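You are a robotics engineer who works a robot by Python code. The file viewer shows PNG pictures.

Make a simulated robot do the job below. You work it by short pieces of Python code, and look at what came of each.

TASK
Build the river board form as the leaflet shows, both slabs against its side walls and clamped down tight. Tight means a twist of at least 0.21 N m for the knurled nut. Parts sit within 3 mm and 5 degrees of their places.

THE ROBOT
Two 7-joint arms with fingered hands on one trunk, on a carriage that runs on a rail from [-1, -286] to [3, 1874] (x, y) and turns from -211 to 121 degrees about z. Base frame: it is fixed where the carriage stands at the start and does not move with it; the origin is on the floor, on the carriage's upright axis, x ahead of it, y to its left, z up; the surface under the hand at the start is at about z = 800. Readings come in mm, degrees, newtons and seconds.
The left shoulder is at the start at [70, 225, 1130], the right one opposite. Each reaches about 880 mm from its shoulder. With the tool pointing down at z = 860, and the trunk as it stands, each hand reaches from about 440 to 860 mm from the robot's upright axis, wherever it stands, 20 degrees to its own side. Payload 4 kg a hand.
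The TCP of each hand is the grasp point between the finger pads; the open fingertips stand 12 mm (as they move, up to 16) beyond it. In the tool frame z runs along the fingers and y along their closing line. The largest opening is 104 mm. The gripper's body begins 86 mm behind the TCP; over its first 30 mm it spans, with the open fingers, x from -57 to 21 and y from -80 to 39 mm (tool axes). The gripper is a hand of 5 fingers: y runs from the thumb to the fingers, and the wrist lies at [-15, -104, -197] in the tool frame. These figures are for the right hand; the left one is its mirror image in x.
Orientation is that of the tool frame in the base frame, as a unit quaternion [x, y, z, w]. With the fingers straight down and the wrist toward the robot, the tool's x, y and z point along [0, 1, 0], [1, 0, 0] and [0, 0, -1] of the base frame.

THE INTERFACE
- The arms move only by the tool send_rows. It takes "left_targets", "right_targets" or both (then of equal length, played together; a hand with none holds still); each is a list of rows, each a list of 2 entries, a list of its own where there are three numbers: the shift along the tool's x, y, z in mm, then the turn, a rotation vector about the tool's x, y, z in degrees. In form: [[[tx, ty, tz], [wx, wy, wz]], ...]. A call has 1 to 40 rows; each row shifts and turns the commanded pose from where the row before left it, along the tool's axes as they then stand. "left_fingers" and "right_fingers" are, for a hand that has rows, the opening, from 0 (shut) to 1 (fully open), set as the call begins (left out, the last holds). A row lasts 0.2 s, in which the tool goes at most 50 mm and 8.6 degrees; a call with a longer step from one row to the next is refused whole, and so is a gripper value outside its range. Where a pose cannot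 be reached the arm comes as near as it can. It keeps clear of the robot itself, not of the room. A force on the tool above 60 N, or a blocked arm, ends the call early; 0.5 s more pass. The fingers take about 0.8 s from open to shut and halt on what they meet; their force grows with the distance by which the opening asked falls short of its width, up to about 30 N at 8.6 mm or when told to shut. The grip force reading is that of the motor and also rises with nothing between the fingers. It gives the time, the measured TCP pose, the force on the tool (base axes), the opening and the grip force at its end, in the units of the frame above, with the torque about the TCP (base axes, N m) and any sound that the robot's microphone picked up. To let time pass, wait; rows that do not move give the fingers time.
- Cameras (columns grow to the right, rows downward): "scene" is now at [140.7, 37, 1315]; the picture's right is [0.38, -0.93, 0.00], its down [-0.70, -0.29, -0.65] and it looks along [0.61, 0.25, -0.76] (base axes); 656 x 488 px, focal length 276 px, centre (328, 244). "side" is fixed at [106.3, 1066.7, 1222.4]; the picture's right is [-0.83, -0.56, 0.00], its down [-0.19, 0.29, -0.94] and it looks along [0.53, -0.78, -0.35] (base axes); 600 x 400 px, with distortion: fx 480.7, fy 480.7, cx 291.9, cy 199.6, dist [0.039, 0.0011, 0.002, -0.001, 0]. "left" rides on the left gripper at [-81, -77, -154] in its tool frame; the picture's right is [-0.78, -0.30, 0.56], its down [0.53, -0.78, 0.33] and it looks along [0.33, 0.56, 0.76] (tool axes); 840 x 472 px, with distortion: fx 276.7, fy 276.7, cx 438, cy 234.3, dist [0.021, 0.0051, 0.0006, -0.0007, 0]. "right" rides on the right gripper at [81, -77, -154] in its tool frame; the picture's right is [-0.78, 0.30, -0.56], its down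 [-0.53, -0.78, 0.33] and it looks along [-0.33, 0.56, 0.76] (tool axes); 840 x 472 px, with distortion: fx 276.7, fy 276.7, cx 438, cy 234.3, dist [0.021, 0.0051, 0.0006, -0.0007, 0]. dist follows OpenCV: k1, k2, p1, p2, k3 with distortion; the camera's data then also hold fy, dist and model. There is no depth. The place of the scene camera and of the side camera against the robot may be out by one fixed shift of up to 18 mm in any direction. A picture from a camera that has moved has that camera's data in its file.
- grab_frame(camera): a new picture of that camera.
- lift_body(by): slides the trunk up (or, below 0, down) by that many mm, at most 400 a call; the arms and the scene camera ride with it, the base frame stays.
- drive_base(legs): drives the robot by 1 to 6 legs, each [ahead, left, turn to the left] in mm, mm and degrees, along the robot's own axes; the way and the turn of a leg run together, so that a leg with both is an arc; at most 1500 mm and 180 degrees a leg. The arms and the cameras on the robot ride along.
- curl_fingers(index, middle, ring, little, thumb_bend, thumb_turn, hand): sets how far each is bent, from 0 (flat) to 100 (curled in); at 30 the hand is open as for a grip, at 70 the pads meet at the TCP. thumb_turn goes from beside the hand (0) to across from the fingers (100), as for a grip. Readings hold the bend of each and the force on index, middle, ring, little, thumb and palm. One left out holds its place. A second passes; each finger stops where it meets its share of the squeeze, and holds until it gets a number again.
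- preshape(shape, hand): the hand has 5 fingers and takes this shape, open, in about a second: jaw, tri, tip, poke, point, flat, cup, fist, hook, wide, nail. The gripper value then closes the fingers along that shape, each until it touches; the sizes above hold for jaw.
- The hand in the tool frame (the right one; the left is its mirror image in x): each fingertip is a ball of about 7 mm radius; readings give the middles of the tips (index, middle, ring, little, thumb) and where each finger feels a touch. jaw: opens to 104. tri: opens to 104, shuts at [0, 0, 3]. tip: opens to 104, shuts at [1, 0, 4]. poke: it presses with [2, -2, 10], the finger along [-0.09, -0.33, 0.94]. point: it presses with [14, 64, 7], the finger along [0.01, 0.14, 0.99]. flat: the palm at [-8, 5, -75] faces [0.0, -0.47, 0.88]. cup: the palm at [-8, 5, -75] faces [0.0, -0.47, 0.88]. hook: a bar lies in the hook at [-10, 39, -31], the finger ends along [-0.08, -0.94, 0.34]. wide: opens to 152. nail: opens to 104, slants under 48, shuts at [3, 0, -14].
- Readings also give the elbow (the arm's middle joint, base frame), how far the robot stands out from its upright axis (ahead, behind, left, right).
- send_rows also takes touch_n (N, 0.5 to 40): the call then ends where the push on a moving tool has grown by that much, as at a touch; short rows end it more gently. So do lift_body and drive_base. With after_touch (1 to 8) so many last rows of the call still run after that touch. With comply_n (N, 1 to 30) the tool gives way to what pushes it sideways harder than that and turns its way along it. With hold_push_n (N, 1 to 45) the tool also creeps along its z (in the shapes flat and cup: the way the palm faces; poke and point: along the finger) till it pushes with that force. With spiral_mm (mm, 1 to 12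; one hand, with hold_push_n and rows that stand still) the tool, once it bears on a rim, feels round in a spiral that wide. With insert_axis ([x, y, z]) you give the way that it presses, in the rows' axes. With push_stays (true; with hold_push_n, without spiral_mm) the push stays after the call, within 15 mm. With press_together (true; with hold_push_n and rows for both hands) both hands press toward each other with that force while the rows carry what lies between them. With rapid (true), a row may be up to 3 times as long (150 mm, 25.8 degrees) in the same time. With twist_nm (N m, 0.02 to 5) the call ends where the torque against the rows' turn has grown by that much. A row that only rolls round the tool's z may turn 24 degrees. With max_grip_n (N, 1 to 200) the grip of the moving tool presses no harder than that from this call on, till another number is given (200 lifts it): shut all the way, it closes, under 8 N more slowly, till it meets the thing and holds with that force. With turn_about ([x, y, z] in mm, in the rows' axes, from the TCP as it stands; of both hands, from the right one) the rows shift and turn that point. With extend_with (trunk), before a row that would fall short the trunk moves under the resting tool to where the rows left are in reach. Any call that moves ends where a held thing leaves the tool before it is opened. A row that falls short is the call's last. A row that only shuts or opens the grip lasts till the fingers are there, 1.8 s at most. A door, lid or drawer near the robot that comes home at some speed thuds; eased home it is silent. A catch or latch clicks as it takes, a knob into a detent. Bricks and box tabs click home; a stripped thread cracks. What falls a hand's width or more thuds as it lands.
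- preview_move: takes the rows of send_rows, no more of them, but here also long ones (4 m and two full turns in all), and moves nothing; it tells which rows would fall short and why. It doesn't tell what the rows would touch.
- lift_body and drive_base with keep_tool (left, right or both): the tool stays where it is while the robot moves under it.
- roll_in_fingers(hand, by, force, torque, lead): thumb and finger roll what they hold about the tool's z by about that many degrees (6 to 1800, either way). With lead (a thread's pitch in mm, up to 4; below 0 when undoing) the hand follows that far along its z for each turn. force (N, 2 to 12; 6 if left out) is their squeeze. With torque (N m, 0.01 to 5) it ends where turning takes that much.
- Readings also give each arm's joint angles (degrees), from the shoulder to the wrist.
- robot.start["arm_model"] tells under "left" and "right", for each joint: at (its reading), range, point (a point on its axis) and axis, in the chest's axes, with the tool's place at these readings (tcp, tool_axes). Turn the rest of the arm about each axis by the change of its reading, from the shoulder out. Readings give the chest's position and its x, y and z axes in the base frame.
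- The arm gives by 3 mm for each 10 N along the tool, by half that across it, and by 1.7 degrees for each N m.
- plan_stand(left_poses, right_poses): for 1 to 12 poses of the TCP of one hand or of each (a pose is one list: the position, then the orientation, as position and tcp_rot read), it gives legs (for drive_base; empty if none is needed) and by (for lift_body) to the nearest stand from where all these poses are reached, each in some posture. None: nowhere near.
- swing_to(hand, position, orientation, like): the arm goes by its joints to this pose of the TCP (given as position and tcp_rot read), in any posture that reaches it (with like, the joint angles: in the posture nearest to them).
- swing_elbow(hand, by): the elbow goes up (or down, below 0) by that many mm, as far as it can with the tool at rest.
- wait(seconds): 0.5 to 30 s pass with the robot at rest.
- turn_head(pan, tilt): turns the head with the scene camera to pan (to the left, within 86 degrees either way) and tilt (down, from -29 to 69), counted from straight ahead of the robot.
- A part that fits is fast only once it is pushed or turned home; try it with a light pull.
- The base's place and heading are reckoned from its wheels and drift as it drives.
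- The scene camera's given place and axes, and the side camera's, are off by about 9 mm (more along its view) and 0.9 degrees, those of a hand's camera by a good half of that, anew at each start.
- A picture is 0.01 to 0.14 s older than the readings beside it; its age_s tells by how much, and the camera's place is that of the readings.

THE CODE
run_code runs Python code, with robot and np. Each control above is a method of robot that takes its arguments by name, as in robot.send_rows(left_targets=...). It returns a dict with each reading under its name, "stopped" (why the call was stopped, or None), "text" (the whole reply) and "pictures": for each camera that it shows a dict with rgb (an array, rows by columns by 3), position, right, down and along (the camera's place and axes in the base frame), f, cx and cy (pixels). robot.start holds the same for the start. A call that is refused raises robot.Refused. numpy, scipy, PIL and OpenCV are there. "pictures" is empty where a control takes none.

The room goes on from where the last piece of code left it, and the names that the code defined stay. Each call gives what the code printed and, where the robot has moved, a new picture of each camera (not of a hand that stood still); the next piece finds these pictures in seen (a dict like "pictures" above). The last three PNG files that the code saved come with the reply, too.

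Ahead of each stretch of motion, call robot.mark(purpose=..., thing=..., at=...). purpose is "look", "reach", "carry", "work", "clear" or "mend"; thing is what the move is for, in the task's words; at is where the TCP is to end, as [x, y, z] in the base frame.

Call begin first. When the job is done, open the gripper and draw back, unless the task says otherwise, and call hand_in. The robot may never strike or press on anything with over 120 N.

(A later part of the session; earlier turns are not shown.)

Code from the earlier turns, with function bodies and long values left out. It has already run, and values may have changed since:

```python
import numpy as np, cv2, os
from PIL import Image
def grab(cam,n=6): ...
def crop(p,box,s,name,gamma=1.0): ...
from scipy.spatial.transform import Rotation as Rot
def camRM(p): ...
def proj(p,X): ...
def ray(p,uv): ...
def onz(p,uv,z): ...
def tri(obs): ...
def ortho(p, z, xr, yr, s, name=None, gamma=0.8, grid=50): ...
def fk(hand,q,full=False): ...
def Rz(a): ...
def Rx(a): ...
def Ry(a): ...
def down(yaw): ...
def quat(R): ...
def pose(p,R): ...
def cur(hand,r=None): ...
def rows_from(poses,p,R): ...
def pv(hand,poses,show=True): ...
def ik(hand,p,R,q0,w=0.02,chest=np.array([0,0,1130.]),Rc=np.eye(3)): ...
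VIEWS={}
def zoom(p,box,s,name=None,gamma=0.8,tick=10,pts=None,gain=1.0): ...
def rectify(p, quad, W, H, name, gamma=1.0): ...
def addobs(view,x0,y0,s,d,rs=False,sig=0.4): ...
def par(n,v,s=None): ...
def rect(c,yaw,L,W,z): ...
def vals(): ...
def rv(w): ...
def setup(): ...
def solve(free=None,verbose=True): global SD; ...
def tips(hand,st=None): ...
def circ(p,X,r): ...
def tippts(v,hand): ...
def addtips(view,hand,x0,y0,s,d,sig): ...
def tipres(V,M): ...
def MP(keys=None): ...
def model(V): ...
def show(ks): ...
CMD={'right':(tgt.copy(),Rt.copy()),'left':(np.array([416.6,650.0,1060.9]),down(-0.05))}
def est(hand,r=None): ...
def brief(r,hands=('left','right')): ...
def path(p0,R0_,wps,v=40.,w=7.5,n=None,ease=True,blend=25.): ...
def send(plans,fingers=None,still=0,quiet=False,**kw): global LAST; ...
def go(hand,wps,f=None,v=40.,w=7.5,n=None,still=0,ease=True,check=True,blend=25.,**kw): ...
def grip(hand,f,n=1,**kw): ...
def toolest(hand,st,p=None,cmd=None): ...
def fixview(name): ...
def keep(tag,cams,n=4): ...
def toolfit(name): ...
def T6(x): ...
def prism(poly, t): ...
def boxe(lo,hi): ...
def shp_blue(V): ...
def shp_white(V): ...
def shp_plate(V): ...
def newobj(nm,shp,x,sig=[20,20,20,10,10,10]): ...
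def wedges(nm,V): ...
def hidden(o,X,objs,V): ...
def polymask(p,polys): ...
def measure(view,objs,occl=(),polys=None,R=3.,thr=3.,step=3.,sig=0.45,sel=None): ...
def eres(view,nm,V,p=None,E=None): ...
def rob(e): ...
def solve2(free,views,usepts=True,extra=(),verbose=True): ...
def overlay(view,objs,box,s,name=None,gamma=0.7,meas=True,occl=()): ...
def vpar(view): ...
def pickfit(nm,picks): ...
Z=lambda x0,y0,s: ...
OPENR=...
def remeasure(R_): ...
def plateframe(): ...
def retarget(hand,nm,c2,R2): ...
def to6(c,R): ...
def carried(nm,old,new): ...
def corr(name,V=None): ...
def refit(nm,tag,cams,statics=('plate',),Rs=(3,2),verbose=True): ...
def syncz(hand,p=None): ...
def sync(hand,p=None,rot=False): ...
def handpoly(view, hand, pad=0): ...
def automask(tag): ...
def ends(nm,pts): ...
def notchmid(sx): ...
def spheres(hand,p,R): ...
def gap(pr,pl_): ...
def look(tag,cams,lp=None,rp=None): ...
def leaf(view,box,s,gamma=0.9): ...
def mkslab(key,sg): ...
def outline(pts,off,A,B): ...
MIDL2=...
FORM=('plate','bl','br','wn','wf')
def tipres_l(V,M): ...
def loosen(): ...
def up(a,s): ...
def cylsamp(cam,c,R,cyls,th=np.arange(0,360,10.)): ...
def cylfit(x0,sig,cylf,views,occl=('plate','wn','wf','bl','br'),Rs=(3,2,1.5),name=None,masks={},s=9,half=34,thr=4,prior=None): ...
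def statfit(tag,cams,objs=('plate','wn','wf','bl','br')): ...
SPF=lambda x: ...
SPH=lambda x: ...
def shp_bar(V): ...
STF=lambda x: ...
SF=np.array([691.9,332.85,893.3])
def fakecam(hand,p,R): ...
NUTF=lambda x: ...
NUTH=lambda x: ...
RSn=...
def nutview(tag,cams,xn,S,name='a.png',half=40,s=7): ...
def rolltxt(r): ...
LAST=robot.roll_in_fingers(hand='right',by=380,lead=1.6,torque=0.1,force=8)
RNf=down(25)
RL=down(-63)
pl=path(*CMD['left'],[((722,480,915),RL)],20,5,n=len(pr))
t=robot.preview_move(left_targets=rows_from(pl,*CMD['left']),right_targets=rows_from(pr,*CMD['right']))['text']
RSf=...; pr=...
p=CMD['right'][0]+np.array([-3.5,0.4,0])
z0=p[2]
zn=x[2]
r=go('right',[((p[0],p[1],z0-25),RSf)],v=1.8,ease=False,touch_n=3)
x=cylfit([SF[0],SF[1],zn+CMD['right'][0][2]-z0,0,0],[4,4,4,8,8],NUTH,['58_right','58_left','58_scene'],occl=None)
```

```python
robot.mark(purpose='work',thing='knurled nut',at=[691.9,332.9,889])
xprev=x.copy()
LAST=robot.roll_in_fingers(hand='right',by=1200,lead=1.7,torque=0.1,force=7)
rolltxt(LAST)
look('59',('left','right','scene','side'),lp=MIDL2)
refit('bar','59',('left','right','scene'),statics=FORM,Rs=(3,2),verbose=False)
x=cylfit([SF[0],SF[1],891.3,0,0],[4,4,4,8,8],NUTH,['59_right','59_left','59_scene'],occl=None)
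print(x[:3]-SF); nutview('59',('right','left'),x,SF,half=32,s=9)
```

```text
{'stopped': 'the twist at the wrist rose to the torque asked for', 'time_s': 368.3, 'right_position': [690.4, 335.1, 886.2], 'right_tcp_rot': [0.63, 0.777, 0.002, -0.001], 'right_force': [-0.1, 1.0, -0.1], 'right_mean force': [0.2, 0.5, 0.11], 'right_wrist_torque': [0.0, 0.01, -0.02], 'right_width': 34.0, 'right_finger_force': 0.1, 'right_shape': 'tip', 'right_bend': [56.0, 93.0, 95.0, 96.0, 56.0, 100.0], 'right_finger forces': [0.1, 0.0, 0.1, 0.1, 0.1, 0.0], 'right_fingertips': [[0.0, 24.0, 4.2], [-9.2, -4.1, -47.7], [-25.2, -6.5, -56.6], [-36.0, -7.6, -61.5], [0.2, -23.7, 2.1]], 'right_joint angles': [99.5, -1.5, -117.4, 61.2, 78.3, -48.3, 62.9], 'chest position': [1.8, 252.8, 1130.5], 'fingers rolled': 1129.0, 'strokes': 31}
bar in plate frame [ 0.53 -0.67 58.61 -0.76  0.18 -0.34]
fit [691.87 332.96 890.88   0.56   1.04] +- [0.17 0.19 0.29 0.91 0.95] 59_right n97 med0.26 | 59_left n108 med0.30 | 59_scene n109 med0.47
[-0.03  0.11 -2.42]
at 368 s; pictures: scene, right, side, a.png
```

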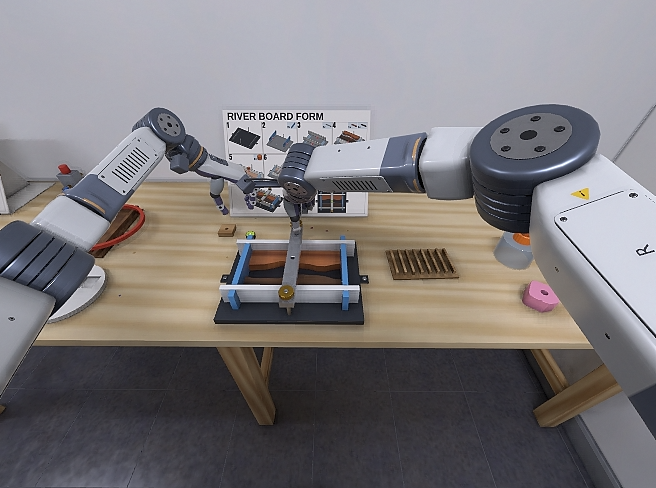

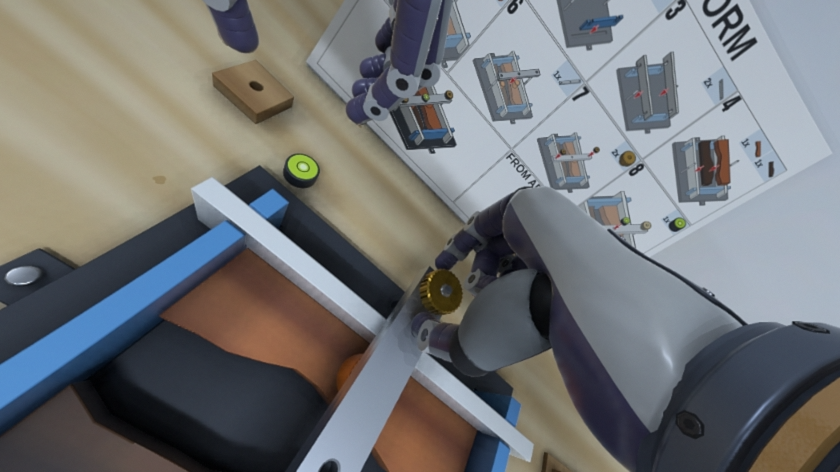

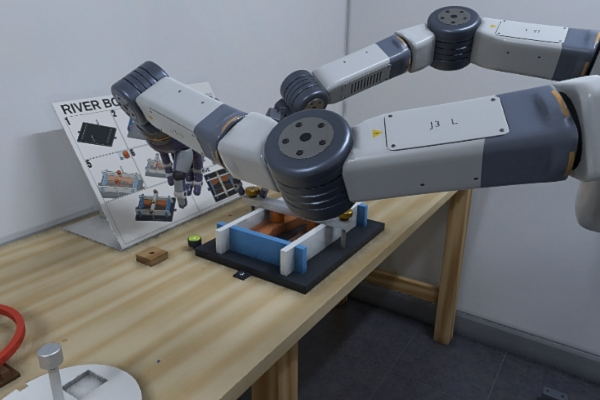

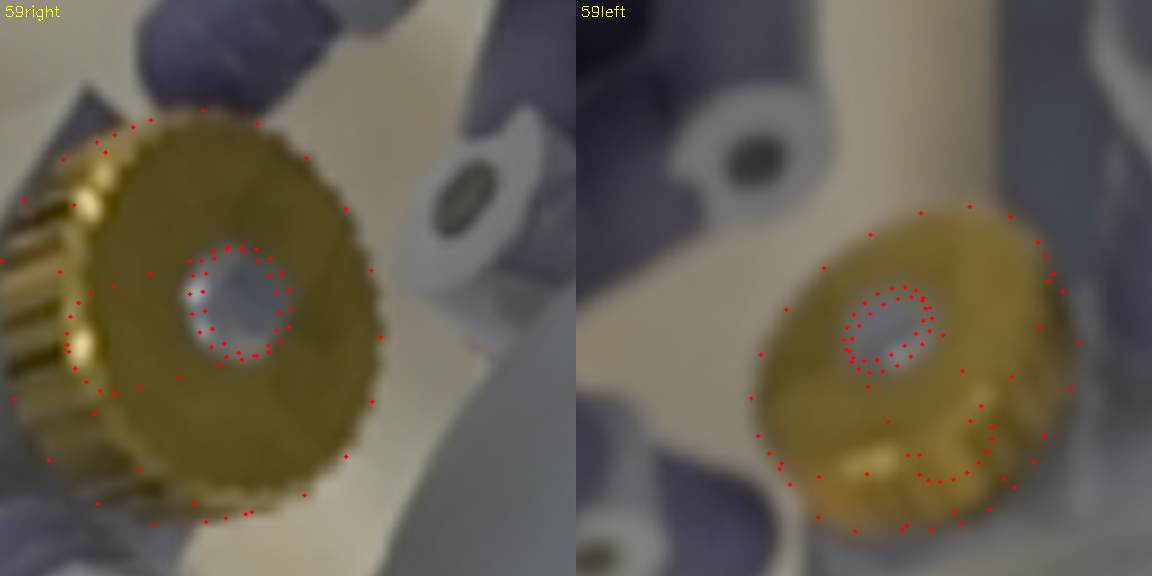

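```python
P,R,Ps=toolest('right',LAST,corr('59_right')); print(P,Ps,np.degrees(np.arctan2(R[1,1],R[0,1])))
print('nut in tool',R.T@(x[:3]-P))
# commanded pose = actual pose less the steady offset seen at this place before the rolling
off=np.array([690.16-688.4,333.44-333.75,0.])
yaw=np.degrees(np.arctan2(R[1,1],R[0,1]))
CMD['right']=(np.r_[688.4,333.75,P[2]],down(yaw+0.4))
tgt=CMD['right'][0]+np.r_[x[:2]-P[:2],0]; tgt[2]=889.6; print(tgt)
robot.mark(purpose='work',thing='knurled nut',at=[691.9,332.9,889.5])
r=go('right',[(tgt,down(42))],f=42/104,w=8,v=10)
look('60',('left','right','scene'),lp=MIDL2)
statfit('60',('left','right','scene'),objs=FORM+('bar',))
x=cylfit([SF[0],SF[1],891,0,0],[4,4,4,.01,.01],NUTH,['60_right','60_left','60_scene'],occl=None)
P,R,Ps=toolest('right',LAST,corr('60_right')); print(P,Ps); print('nut in tool',R.T@(x[:3]-P),LAST['right_fingertips'])
zoom(VIEWS['60_right'],(380,220,500,370),6,'a.png')
```

```text
[689.84 335.08 886.16] [array([690.4, 335.1, 886.2]), array([690.19, 336.11, 884.79]), array([688.94, 334.02, 887.48])] 11.589351628130023
nut in tool [-2.49  1.56 -4.72]
[690.43 331.63 889.6 ]
t 370.0 stopped: None | chest [1.2, 252.7, 1128.1]
right pos [692.3 332.8 889.8] fk [692.81 333.26 888.87] cmd [690.43 331.63 889.6 ] rot err [ 0.06 -0.15 -0.05] 
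   F [0.0, 0.2, 0.3] T [-0.03, 0.01, 0.01] w 38.9 grip 0.0 ff [0.1, 0.0, 0.0, 0.1, 0.0, 0.0] q [94.2, 4.4, -107.3, 57.2, 94.9, -41.6, 13.2]
   right joints allow a turn about the tool's z of : [80.0, -40.0]
60_left/plate n283 med0.52 | 60_left/bl n208 med0.18 | 60_left/br n42 med0.37 | 60_left/wn n4 med1.38 | 60_left/wf n165 med0.43 | 60_left/bar n450 med0.12
60_left [ 0.01  0.84  0.28 -0.05  0.03  0.01]
60_right/plate n271 med0.22 | 60_right/bl n241 med0.16 | 60_right/br n11 med0.22 | 60_right/wn n1 med2.19 | 60_right/wf n210 med0.08 | 60_right/bar n361 med0.11
60_right [-0.37  0.4  -0.   -0.05 -0.02 -0.03]
60_scene/plate n142 med0.17 | 60_scene/bl n28 med0.05 | 60_scene/br n11 med0.17 | 60_scene/wn n94 med0.12 | 60_scene/wf n76 med0.22 | 60_scene/bar n25 med0.21
60_scene [ 0.14 -0.16  0.34 -0.   -0.01 -0.01]
fit [691.98 332.77 890.6    0.     0.  ] +- [0.14 0.11 0.2  0.01 0.01] 60_right n99 med0.29 | 60_left n107 med0.30 | 60_scene n118 med0.29
[692.41 331.96 890.09] [array([692.3, 332.8, 889.8]), array([692.36, 332.97, 888.87]), array([692.58, 330.12, 891.59])]
nut in tool [ 0.89  0.21 -0.52] [[0.4, 27.9, 3.6], [-9.2, -4.1, -47.7], [-25.2, -6.5, -56.6], [-36.0, -7.6, -61.5], [0.3, -29.2, 3.8]]
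at 370 s; pictures: scene, right, side, a.png
```

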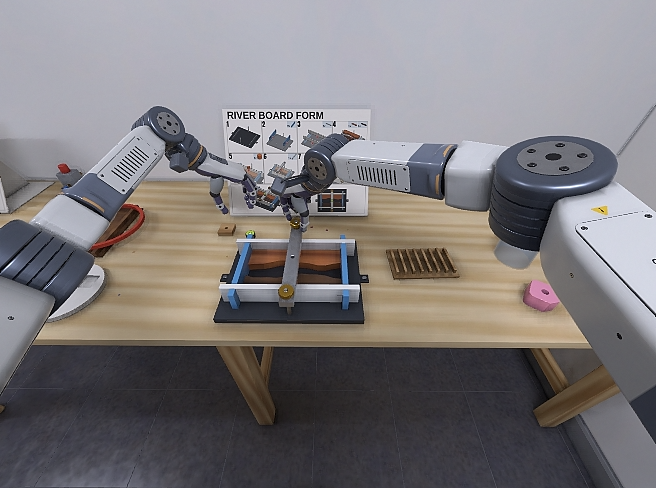

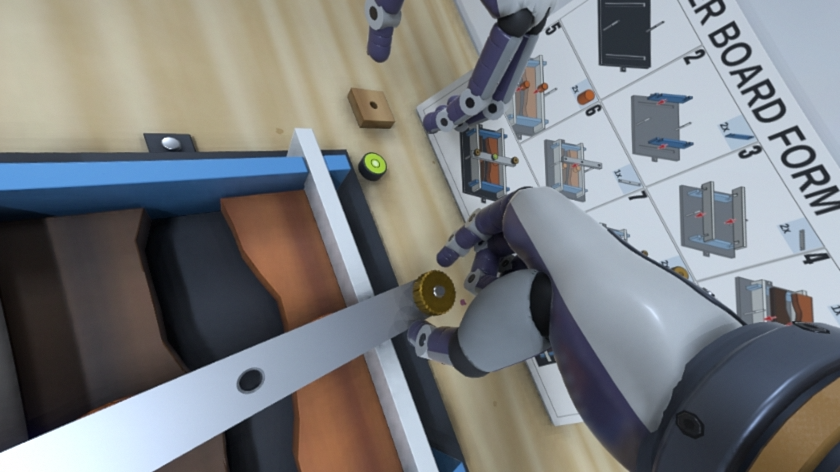

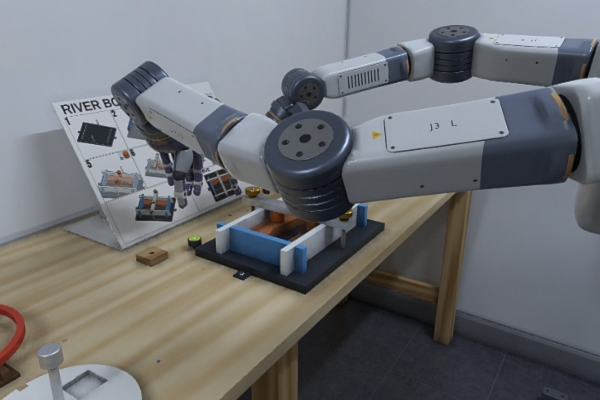

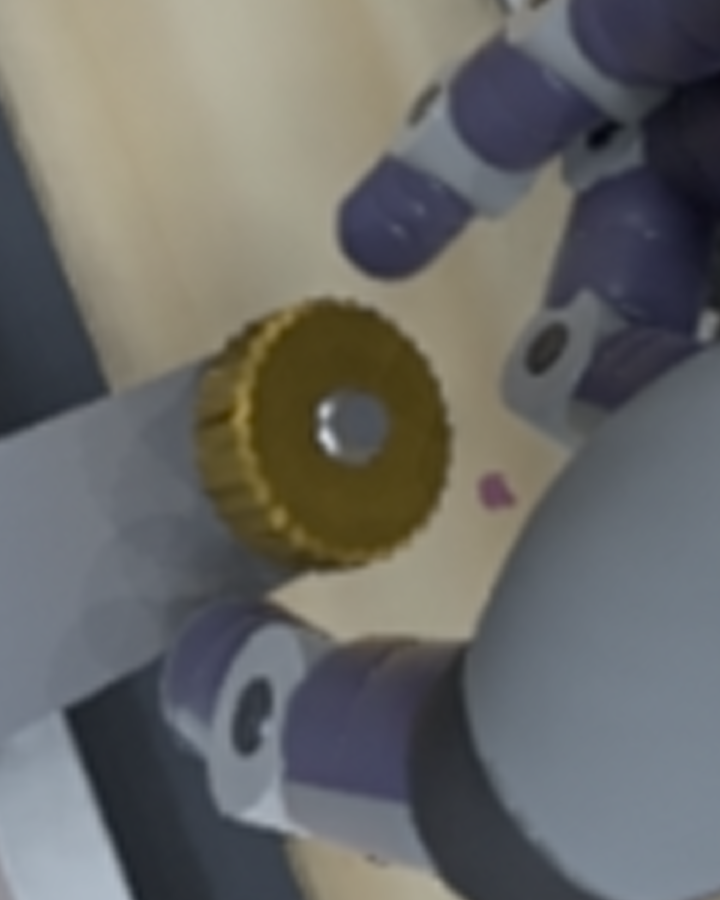

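```python
r=grip('right',0,6,max_grip_n=28); print(r['right_fingertips'])
T0=r['right_wrist_torque']
p=CMD['right'][0].copy()
ps=[(p,down(42-2*(i+1))) for i in range(28)]
r=send({'right':ps},twist_nm=0.3)
P,R,Ps=toolest('right',LAST); yaw=np.degrees(np.arctan2(R[1,1],R[0,1])); print('yaw',yaw,r['right_fingertips'],T0)
```

```text
t 372.2 stopped: None | chest [-0.1, 253.5, 1129.3]
right pos [687.9 337.8 887.5] fk [688.14 336.99 888.54] cmd [690.43 331.63 889.6 ] rot err [0.3  0.12 0.2 ] 
   F [-7.4, 4.6, -0.2] T [0.01, 0.04, 0.14] w 19.6 grip 28.3 ff [26.7, 0.0, 0.0, 0.0, 26.5, 0.1] q [94.0, 4.3, -107.2, 57.5, 95.0, -41.6, 13.2]
   left_mean force : [-0.06, 0.03, 0.02]
   right_mean force : [-3.56, 1.43, 0.04]
   right_touch : [[-0.2, 11.7, 3.3], None, None, None, [-0.8, -13.7, 3.3]]
   right joints allow a turn about the tool's z of : [80.0, -40.0]
[[1.9, 15.9, 2.9], [-9.3, -3.5, -57.2], [-25.2, -5.5, -63.9], [-36.3, -7.0, -69.2], [0.2, -17.9, 3.2]]
t 374.6 stopped: stopped in row 8 (right hand): the held thing left the tool; the commanded pose is now the measured one | chest [2.9, 253.5, 1130.2]
right pos [692.1 345.7 890.4] fk [693.01 344.93 890.27] cmd [690.43 331.63 889.6 ] rot err [ 1.02 -0.54 41.99] 
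   F [6.2, 11.1, -2.4] T [0.01, -0.06, 0.03] w 7.7 grip 28.1 ff [25.3, 0.1, 0.0, 0.0, 0.0, 0.0] q [97.2, 1.5, -112.5, 59.9, 84.8, -42.2, 39.5]
   right_touch : [[2.8, 5.1, 2.3], None, None, None, None]
   right joints allow a turn about the tool's z of : [60.0, -50.0]
   stopped in row 8 (right hand) : the held thing left the tool; the commanded pose is now the measured one
yaw 28.002858820260748 [[1.7, 7.3, 1.6], [-9.1, -2.2, -59.0], [-25.3, -4.2, -66.3], [-37.1, -6.5, -70.9], [10.4, 6.8, -4.2]] [0.01, 0.04, 0.14]
at 375 s; pictures: scene, right, side
```

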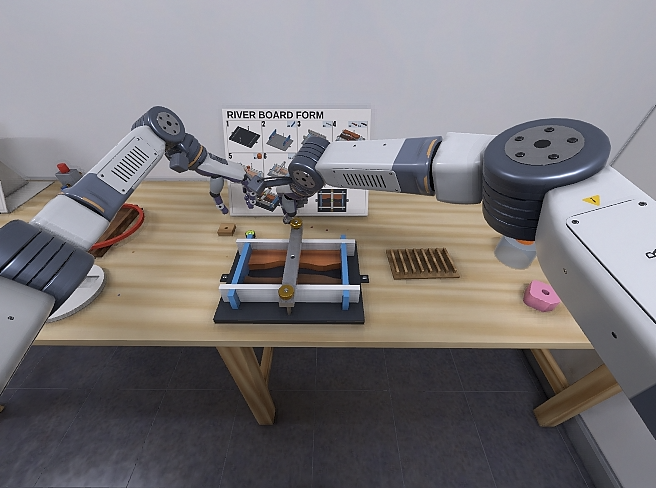

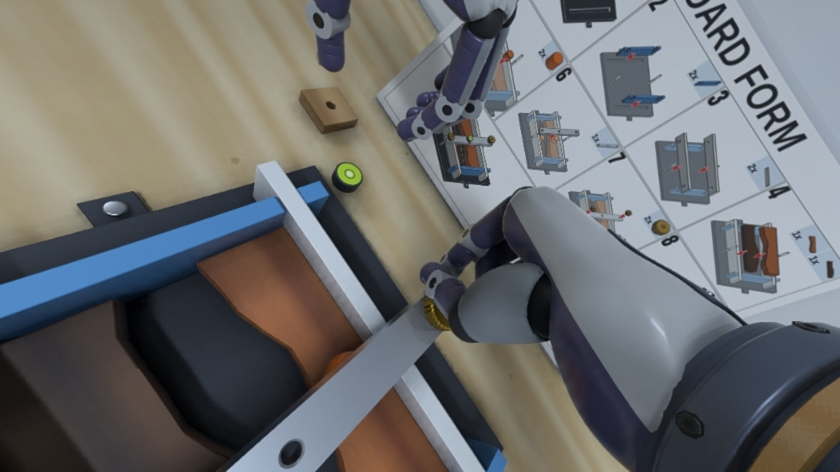

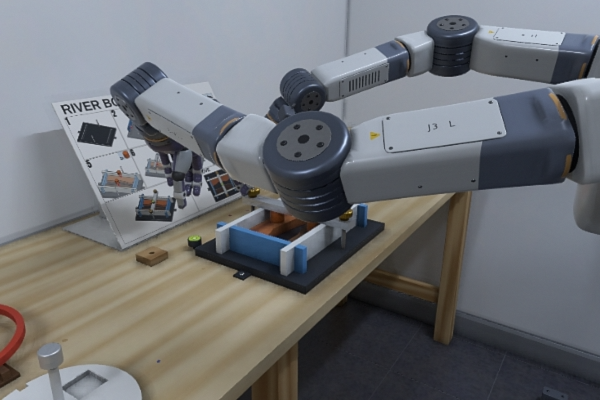

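```python
robot.mark(purpose='mend',thing='knurled nut',at=[691.9,332.9,889.5])
CMD['right']=(P.copy(),down(yaw))
p=P.copy()
r=send({'right':[(p+np.array([0,0,1.5]),down(yaw)),(p+np.array([0,-1,6]),down(yaw+2)),(p+np.array([0,-5,12]),down(yaw+7)),(p+np.array([0,-9,14]),down(yaw+12)),(p+np.array([0,-11,14]),down(yaw+14))]},{'right':46/104})
LAST=robot.preshape(shape='tri',hand='right')
print(LAST['right_fingertips'],LAST['right_bend'])
look('61',('left','right','scene'),lp=MIDL2,rp=OPENR)
refit('bar','61',('left','right','scene'),statics=FORM,Rs=(3,2),verbose=False)
x=cylfit([SF[0],SF[1],891,0,0],[4,4,4,8,8],NUTH,['61_right','61_left','61_scene'],occl=None)
P,R,Ps=toolest('right',LAST,corr('61_right')); print(P,Ps,np.degrees(Rot.from_matrix(R@CMD['right'][1].T).as_rotvec())); print('nut in tool',R.T@(x[:3]-P))
nutview('61',('right','left'),x,SF,half=32,s=9)
```

```text
t 376.4 stopped: None | chest [0.7, 252.0, 1129.7]
right pos [689.8 330.5 902.2] fk [689.71 330.03 903.33] cmd [692.71 334.19 904.95] rot err [ 0.99 -0.31 -0.01] 
   F [0.0, 0.3, -0.7] T [0.03, 0.01, -0.01] w 45.9 grip 0.1 ff [0.0, 0.0, 0.0, 0.0, 0.0, 0.0] q [94.6, 6.0, -105.2, 59.3, 93.5, -42.7, 13.9]
   right joints allow a turn about the tool's z of : [80.0, -40.0]
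[[7.3, 54.1, 4.1], [-9.3, 53.3, 3.9], [-25.2, -7.1, -56.1], [-36.2, -7.9, -62.2], [-0.3, -59.0, 1.6]] [32.0, 34.0, 95.0, 96.0, 33.0, 98.0]
bar in plate frame [ 0.49 -0.59 58.79 -1.03  0.04 -0.22]
fit [691.81 332.91 890.76  -0.17   0.4 ] +- [0.14 0.11 0.2  0.91 0.88] 61_right n100 med0.28 | 61_left n104 med0.29 | 61_scene n117 med0.26
[690.07 329.34 903.07] [array([689.9, 330.2, 902. ]), array([689.65, 330.26, 903.79]), array([690.65, 327.55, 903.43])] [ 0.54 -0.37 -0.32]
nut in tool [ 1.47  3.54 12.36]
at 378 s; pictures: scene, right, side, a.png
```

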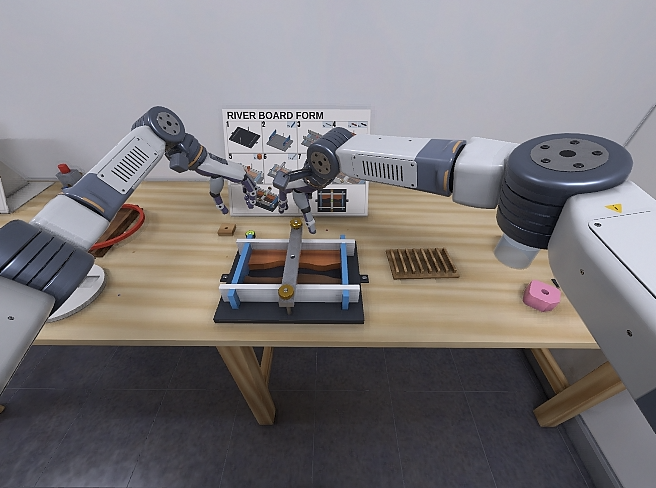

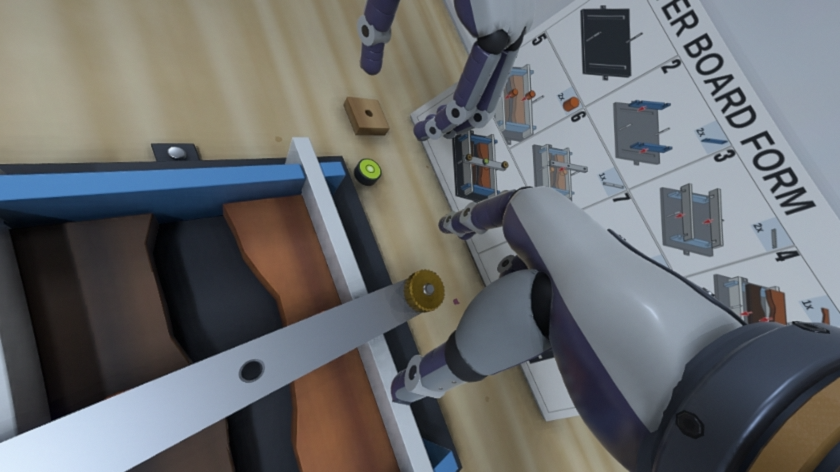

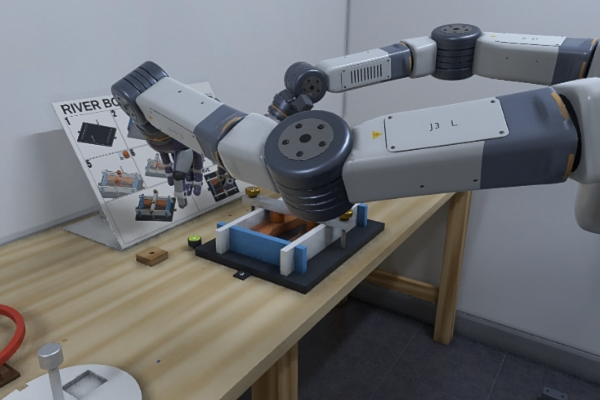

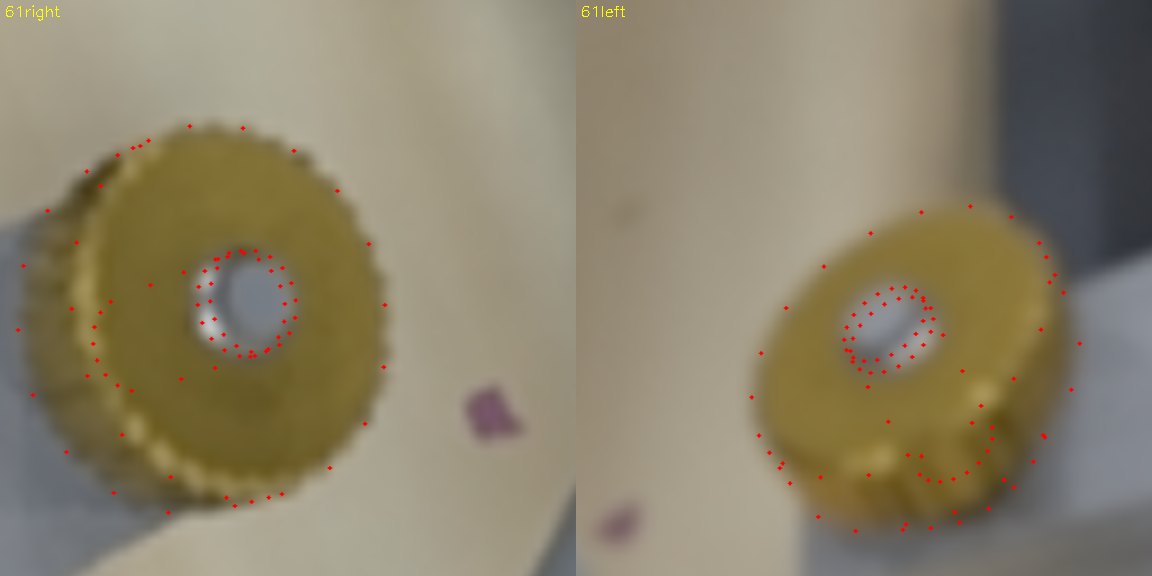

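```python
P,R,Ps=toolest('right',LAST); CMD['right']=(P,R)
Rg=down(45); ptg=np.r_[SF[:2],889.3]-Rg@np.array([-0.6,0.8,0])
r=go('right',[((ptg[0],ptg[1],899),Rg),(ptg,Rg)],f=46/104,v=4,ease=False,blend=1)
print(r['right_fingertips'])
r=grip('right',0,6,max_grip_n=24); print(r['right_fingertips'])
look('62',('right',))
zoom(VIEWS['62_right'],(380,220,500,370),6,'a.png')
```

```text
t 379.0 stopped: None | chest [0.8, 251.9, 1129.7]
right pos [691.1 333.3 889.6] fk [691.51 332.16 890.09] cmd [690.91 332.71 889.3 ] rot err [-0.13 -0.32 -0.03] 
   F [0.7, 0.0, 0.3] T [0.0, 0.03, -0.02] w 46.6 grip 4.4 ff [0.1, 0.0, 0.0, 0.0, 0.0, 0.0] q [92.5, 4.9, -104.0, 56.5, 94.7, -43.1, 8.1]
   right joints allow a turn about the tool's z of : [80.0, -40.0]
[[8.8, 28.8, 4.0], [-8.8, 28.3, 4.0], [-25.2, -7.1, -56.1], [-36.2, -7.9, -62.2], [0.3, -32.6, 2.4]]
t 381.5 stopped: None | chest [0.8, 252.0, 1129.7]
right pos [691.  333.6 889.5] fk [691.68 331.67 889.48] cmd [690.91 332.71 889.3 ] rot err [-0.04 -0.11 -0.28] 
   F [-0.5, 0.8, 0.1] T [0.03, 0.03, -0.06] w 18.3 grip 23.9 ff [11.6, 10.8, 0.0, 0.0, 22.7, 0.1] q [92.5, 4.9, -104.1, 56.5, 94.6, -43.1, 8.3]
   left_mean force : [-0.16, 0.18, 0.1]
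   right_mean force : [-0.06, 0.6, 0.12]
   right_touch : [[8.9, 12.3, 4.0], [-7.6, 12.1, 4.2], None, None, [0.6, -14.5, 3.2]]
   right joints allow a turn about the tool's z of : [80.0, -40.0]
[[10.6, 15.7, 3.9], [-9.3, 17.3, 4.4], [-24.9, -6.4, -64.0], [-35.3, -5.3, -70.3], [0.6, -18.6, 3.0]]
at 382 s; pictures: scene, right, side, a.png
```

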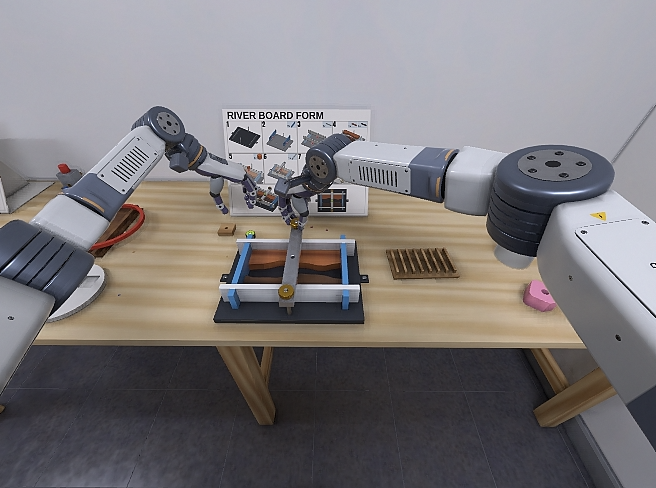

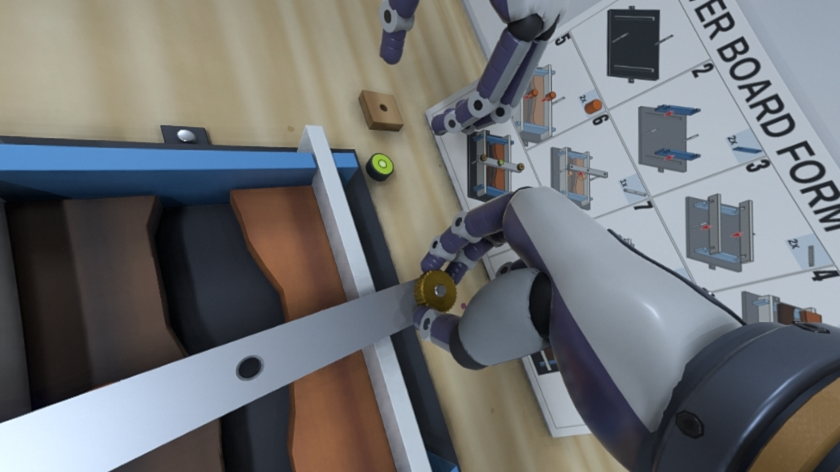

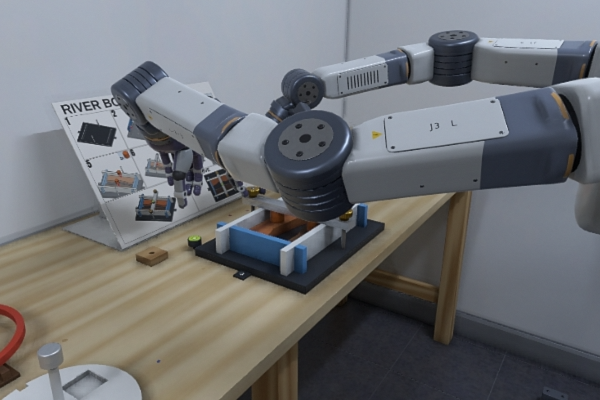

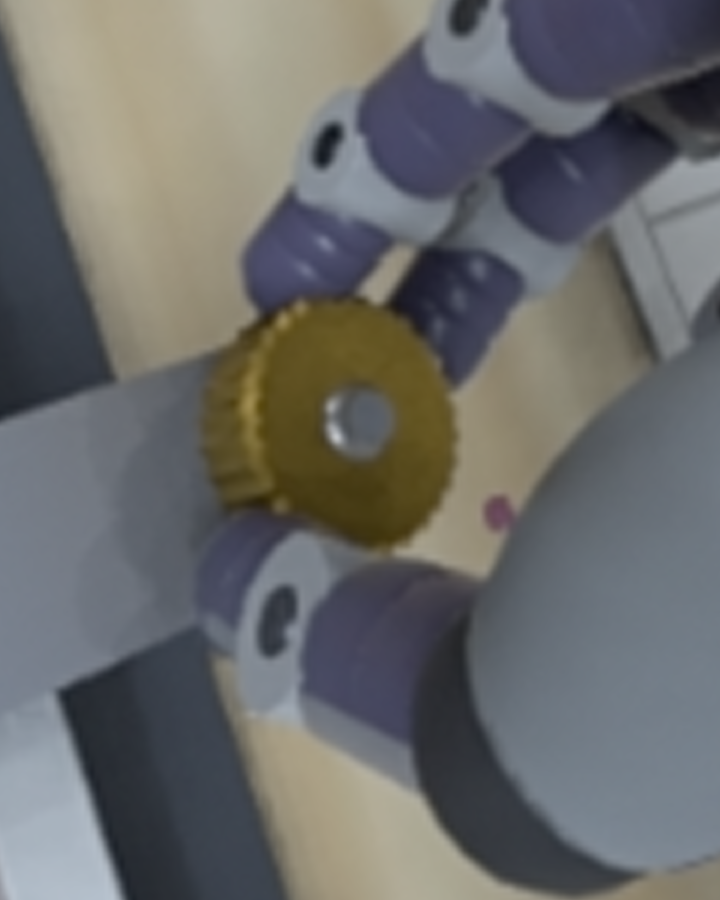

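```python
robot.mark(purpose='work',thing='knurled nut',at=[691.9,332.9,889.5])
p=CMD['right'][0].copy()
ps=[(p,down(45-2*(i+1))) for i in range(28)]
r=send({'right':ps},twist_nm=0.32)
P,R,Ps=toolest('right',LAST); yaw=np.degrees(np.arctan2(R[1,1],R[0,1])); print('yaw',yaw,r['right_fingertips'])
```

```text
t 386.6 stopped: stopped in row 18 (right hand): the torque grew by the amount asked; the commanded pose is now the measured one | chest [3.9, 254.5, 1128.8]
right pos [697.2 336.3 886.9] fk [696.41 337.51 886.97] cmd [690.91 332.71 889.3 ] rot err [ 0.29 -0.36 24.81] 
   F [11.3, 12.4, 0.5] T [-0.02, -0.03, 0.02] w 13.3 grip 23.9 ff [13.3, 12.0, 0.0, 0.0, 15.9, 0.0] q [99.2, -0.7, -116.0, 60.9, 78.3, -47.7, 59.8]
   right_touch : [[8.1, 7.6, 2.9], [-7.0, 9.6, 3.2], None, None, [11.3, 4.0, -1.1]]
   right joints allow a turn about the tool's z of : [50.0, -70.0]
   stopped in row 18 (right hand) : the torque grew by the amount asked; the commanded pose is now the measured one
yaw 13.80486863932688 [[8.1, 9.9, 2.4], [-9.1, 12.0, 3.2], [-24.9, -4.1, -66.0], [-37.1, -4.9, -71.1], [14.3, 5.8, -5.9]]
at 387 s; pictures: scene, right, side
```

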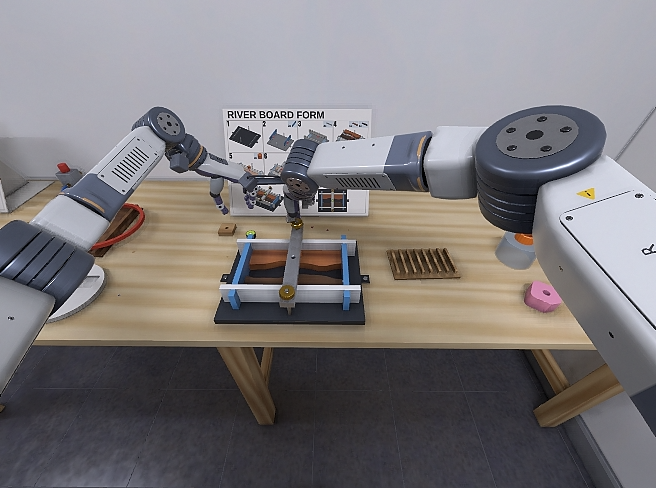

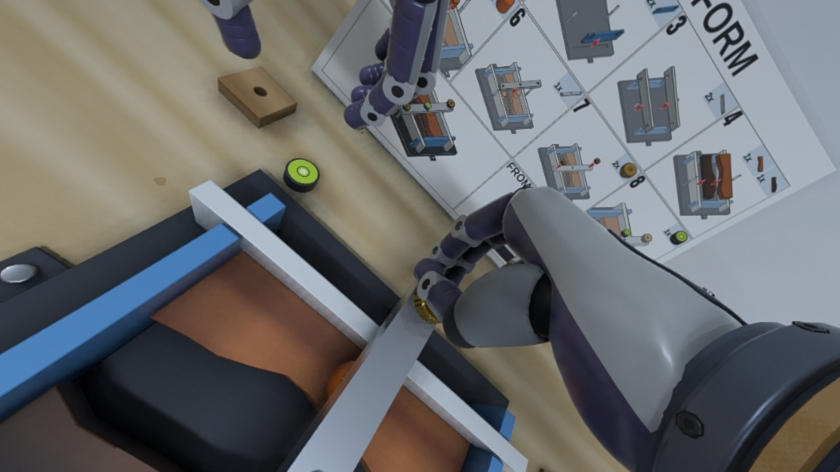

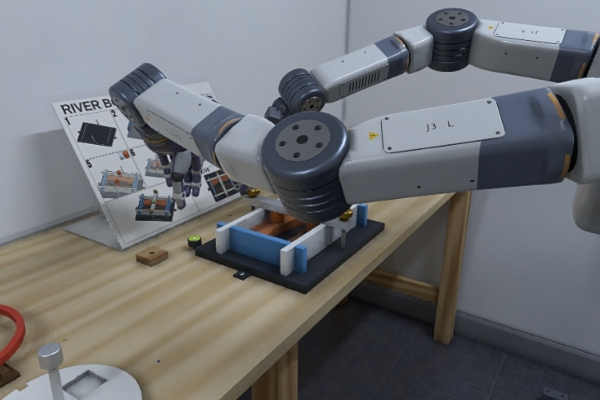

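```python
robot.mark(purpose='mend',thing='knurled nut',at=[691.9,332.9,889.5])
CMD['right']=(P.copy(),down(yaw)); p=P.copy()
r=send({'right':[(p+np.array([0,0,1.5]),down(yaw)),(p+np.array([0,0,5]),down(yaw+3)),(p+np.array([-0.5,0,9]),down(yaw+10)),(p+np.array([-1,0,11]),down(yaw+18)),(p+np.array([-1.5,0,11]),down(yaw+25)),(p+np.array([-1.5,0,11]),down(yaw+29))]},{'right':48/104})
P,R,Ps=toolest('right',LAST); CMD['right']=(P,R)
r=go('right',[((ptg[0],ptg[1],894),Rg),(ptg,Rg)],v=4,ease=False,blend=1)
print(r['right_fingertips'])
look('63',('right','left','scene'),lp=MIDL2)
statfit('63',('left','right','scene'),objs=FORM+('bar',))
x=cylfit([SF[0],SF[1],891,0,0],[4,4,4,.01,.01],NUTH,['63_right','63_left','63_scene'],occl=None)
P,R,Ps=toolest('right',LAST); print('nut in tool',R.T@(x[:3]-P))
Image.fromarray(np.hstack([zoom(VIEWS[k],(380,220,500,370),5) for k in('60_right','63_right')])).save('a.png')
```

```text
t 388.3 stopped: None | chest [0.3, 251.9, 1130.6]
right pos [691.2 332.6 899.3] fk [690.37 332.17 901.1 ] cmd [695.62 336.91 898.85] rot err [ 0.54 -0.49 -0.09] 
   F [0.2, -0.3, -0.1] T [0.02, -0.04, 0.04] w 49.6 grip 0.0 ff [0.0, 0.0, 0.1, 0.0, 0.0, 0.0] q [94.4, 5.4, -105.6, 58.5, 94.0, -42.3, 12.9]
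   right joints allow a turn about the tool's z of : [80.0, -40.0]
t 389.3 stopped: None | chest [0.4, 251.6, 1130.6]
right pos [690.3 333.8 888.8] fk [690.41 332.49 890.11] cmd [690.91 332.71 889.3 ] rot err [-0.36  0.03 -0.03] 
   F [0.0, -0.5, 0.2] T [-0.01, -0.04, 0.03] w 49.6 grip 0.1 ff [0.1, 0.1, 0.1, 0.0, 0.1, 0.0] q [92.7, 4.5, -104.5, 56.1, 95.4, -43.3, 7.6]
   right joints allow a turn about the tool's z of : [80.0, -40.0]
[[9.3, 31.0, 4.0], [-9.2, 30.6, 3.8], [-24.4, -7.0, -55.7], [-35.4, -8.4, -61.9], [0.7, -32.9, 3.0]]
63_left/plate n285 med0.51 | 63_left/bl n208 med0.20 | 63_left/br n42 med0.26 | 63_left/wn n5 med1.53 | 63_left/wf n161 med0.44 | 63_left/bar n443 med0.10
63_left [ 0.45  0.49  0.36 -0.05  0.01  0.05]
63_right/plate n258 med0.19 | 63_right/bl n238 med0.10 | 63_right/br n9 med0.58 | 63_right/wn n34 med0.85 | 63_right/wf n206 med0.05 | 63_right/bar n382 med0.10
63_right [-0.57 -0.08  0.21  0.03  0.02  0.02]
63_scene/plate n142 med0.15 | 63_scene/bl n28 med0.07 | 63_scene/br n11 med0.14 | 63_scene/wn n92 med0.24 | 63_scene/wf n76 med0.20 | 63_scene/bar n24 med0.16
63_scene [ 0.01 -0.19  0.03 -0.01  0.   -0.02]
fit [692.   332.86 890.64   0.     0.  ] +- [0.14 0.1  0.2  0.01 0.01] 63_right n99 med0.27 | 63_left n103 med0.23 | 63_scene n118 med0.34
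nut in tool [-1.49  0.72 -1.26]
at 389 s; pictures: scene, right, side, a.png
```

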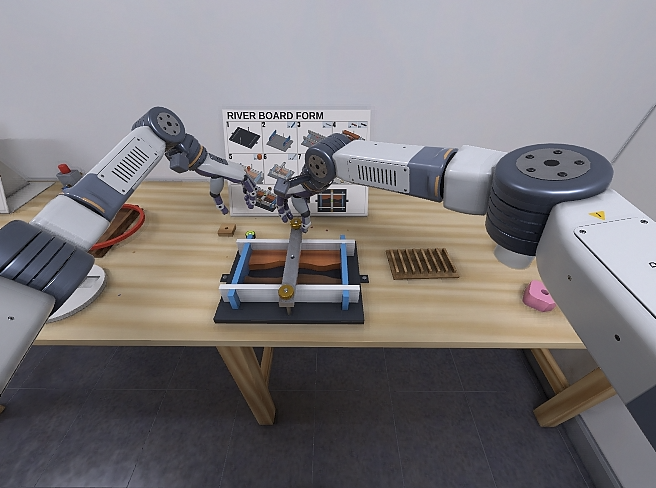

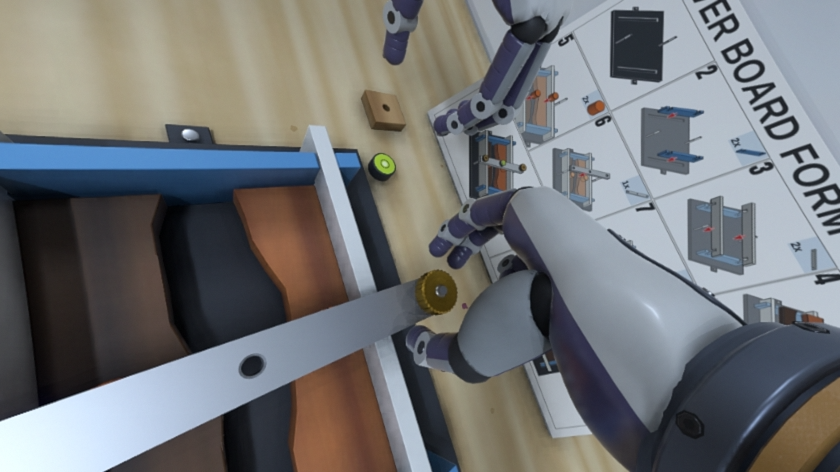

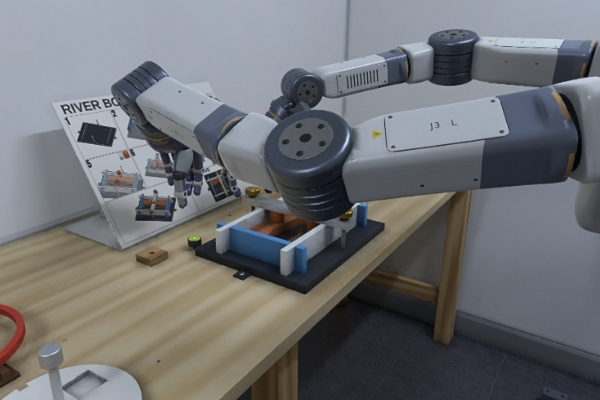

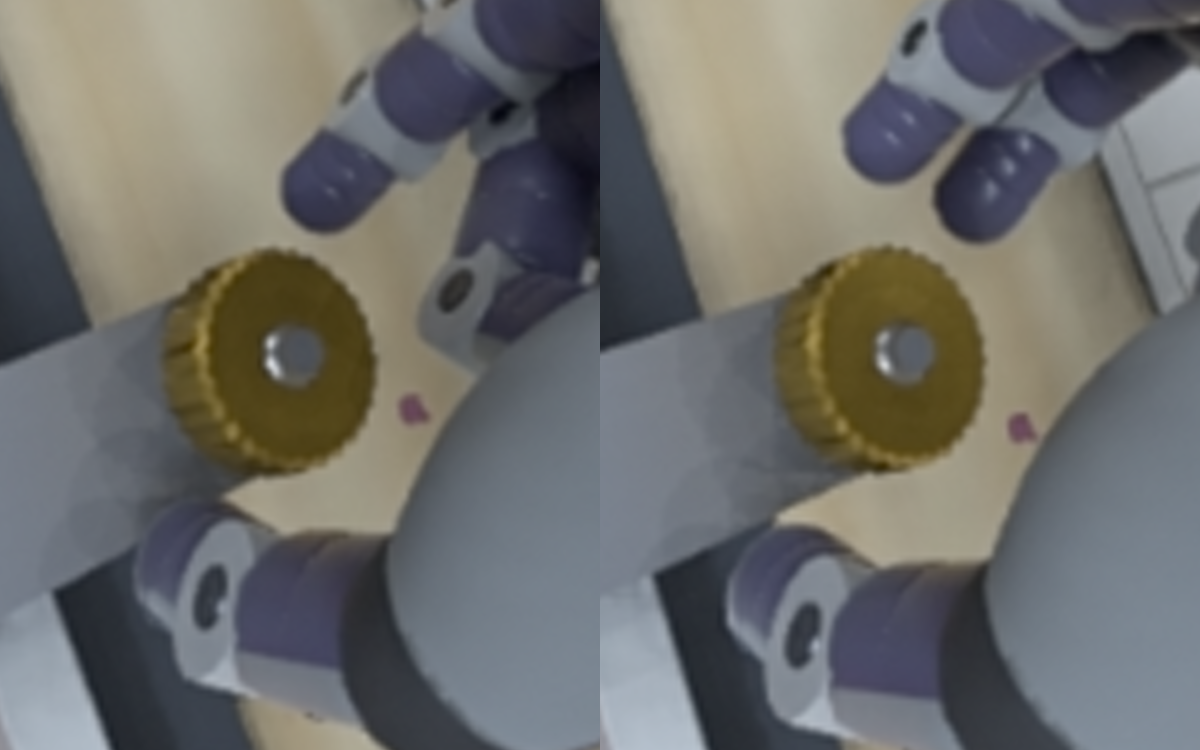

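```python
robot.mark(purpose='work',thing='knurled nut',at=[691.9,332.9,889.5])
p=CMD['right'][0]+Rg@np.array([-2.2,0,0])
send({'right':[(p,Rg)]},{'right':38/104},quiet=True)
r=grip('right',0,5,max_grip_n=22); print(r['right_fingertips'])
def tstate(r,S):
    P,R,_=toolest('right',r); F=np.array(r['right_force']); T=np.array(r['right_wrist_torque']); d=(P-S)/1000
    Tz=T[2]+d[0]*F[1]-d[1]*F[0]; ft=np.array(r['right_fingertips'])
    print('yaw %.1f Tz %.3f (raw %.2f) F %s nut %s idx %s mid %s thumb %s ff %s'%(np.degrees(np.arctan2(R[1,1],R[0,1])),Tz,T[2],F,(R.T@(S-P))[:2].round(1),ft[0,:2],ft[1,:2],ft[4],[r['right_finger forces'][i] for i in(0,1,4)]))
    return Tz,ft[4],F
def tighten(S,yaw0,goal=0.28,step=3.,nmax=14):
    p0=CMD['right'][0].copy(); y=yaw0; log=[]
    for i in range(nmax):
        y-=step; D=Rz(y-yaw0); c=np.r_[p0[:2]+(S-toolP)[:2],p0[2]]
        r=send({'right':[(c+D@(p0-c),down(y))]},quiet=True)
        Tz,th,F=tstate(r,S); log.append(Tz)
        if r['stopped'] or Tz>=goal or abs(th[0])>5.5 or np.hypot(F[0],F[1])>7: print(r['stopped']); break
    return y,log
toolP=toolest('right',r)[0]; tstate(r,SF)
y,log=tighten(SF,45)
```

```text
t 392.1 stopped: None | chest [0.6, 251.8, 1130.6]
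right pos [691.8 333.3 889.5] fk [691.74 330.95 890.24] cmd [692.47 331.15 889.3 ] rot err [-0.36  0.03 -0.03] 
   F [1.4, 0.9, 0.4] T [0.04, 0.0, -0.01] w 20.4 grip 22.1 ff [10.2, 9.0, 0.0, 0.0, 18.4, 0.1] q [92.6, 4.7, -104.3, 56.0, 95.5, -43.3, 7.2]
   left_mean force : [-0.12, 0.05, 0.0]
   right_mean force : [1.01, 0.48, 0.01]
   right_touch : [[7.7, 12.9, 4.1], [-7.8, 12.3, 3.9], None, None, [1.4, -14.5, 1.7]]
   right joints allow a turn about the tool's z of : [80.0, -40.0]
[[9.1, 18.1, 3.8], [-9.8, 16.3, 3.0], [-24.4, -6.1, -64.0], [-36.3, -6.2, -68.9], [-0.5, -19.1, 1.6]]
yaw 45.0 Tz -0.009 (raw -0.01) F [1.4 0.9 0.4] nut [0.3 0.4] idx [ 9.1 18.1] mid [-9.8 16.3] thumb [ -0.5 -19.1   1.6] ff [10.2, 9.0, 18.4]
yaw 42.3 Tz 0.039 (raw 0.04) F [-0.2  1.7  0.7] nut [-0.4  0.3] idx [ 9.1 16.9] mid [-9.8 16.3] thumb [ -0.7 -18.9   2. ] ff [10.5, 9.8, 18.8]
yaw 39.4 Tz 0.119 (raw 0.12) F [ 0.2  2.8 -0.1] nut [0.4 0.6] idx [ 9.1 16.9] mid [-9.9 16.4] thumb [ -2.1 -18.7   1.9] ff [10.6, 10.4, 19.2]
yaw 36.3 Tz 0.171 (raw 0.17) F [1.2 3.1 0.2] nut [0.8 0.7] idx [10.4 15.3] mid [-8.7 16.7] thumb [ -2.1 -18.7   1.9] ff [11.3, 10.2, 19.4]
yaw 33.3 Tz 0.191 (raw 0.19) F [ 1.2 -1.3  0.2] nut [0.6 0.4] idx [10.4 15.3] mid [-9.  16.7] thumb [ -2.1 -18.7   1.9] ff [12.5, 11.1, 21.2]
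yaw 30.6 Tz 0.200 (raw 0.20) F [ 2.9 -2.1 -0.7] nut [ 0.9 -0.5] idx [10.4 15.3] mid [-9.  16.7] thumb [ -2.1 -18.7   1.9] ff [12.5, 10.4, 22.0]
yaw 27.6 Tz 0.262 (raw 0.26) F [ 2.4 -3.3 -0.9] nut [0.8 0.4] idx [ 9.4 17.4] mid [-9.  16.7] thumb [ -2.1 -18.7   1.9] ff [13.8, 9.7, 21.9]
yaw 24.4 Tz 0.191 (raw 0.19) F [ 2.3 -0.2 -0.8] nut [0.5 0.2] idx [ 8.7 16.5] mid [-9.  16.7] thumb [  5.1 -19.5   2.4] ff [13.2, 13.3, 18.3]
yaw 21.5 Tz 0.200 (raw 0.20) F [ 3.   0.3 -1. ] nut [0.  0.3] idx [ 8.7 16.5] mid [-9.3 17.8] thumb [  3.8 -18.6   2.4] ff [13.2, 13.8, 18.4]
yaw 18.2 Tz 0.288 (raw 0.29) F [-0.1  2.4 -0.4] nut [-0.7  0.5] idx [ 8.7 16.5] mid [-9.3 17.8] thumb [  1.6 -17.9   2.4] ff [13.8, 12.9, 19.8]
None
at 398 s; pictures: scene, right, side
```

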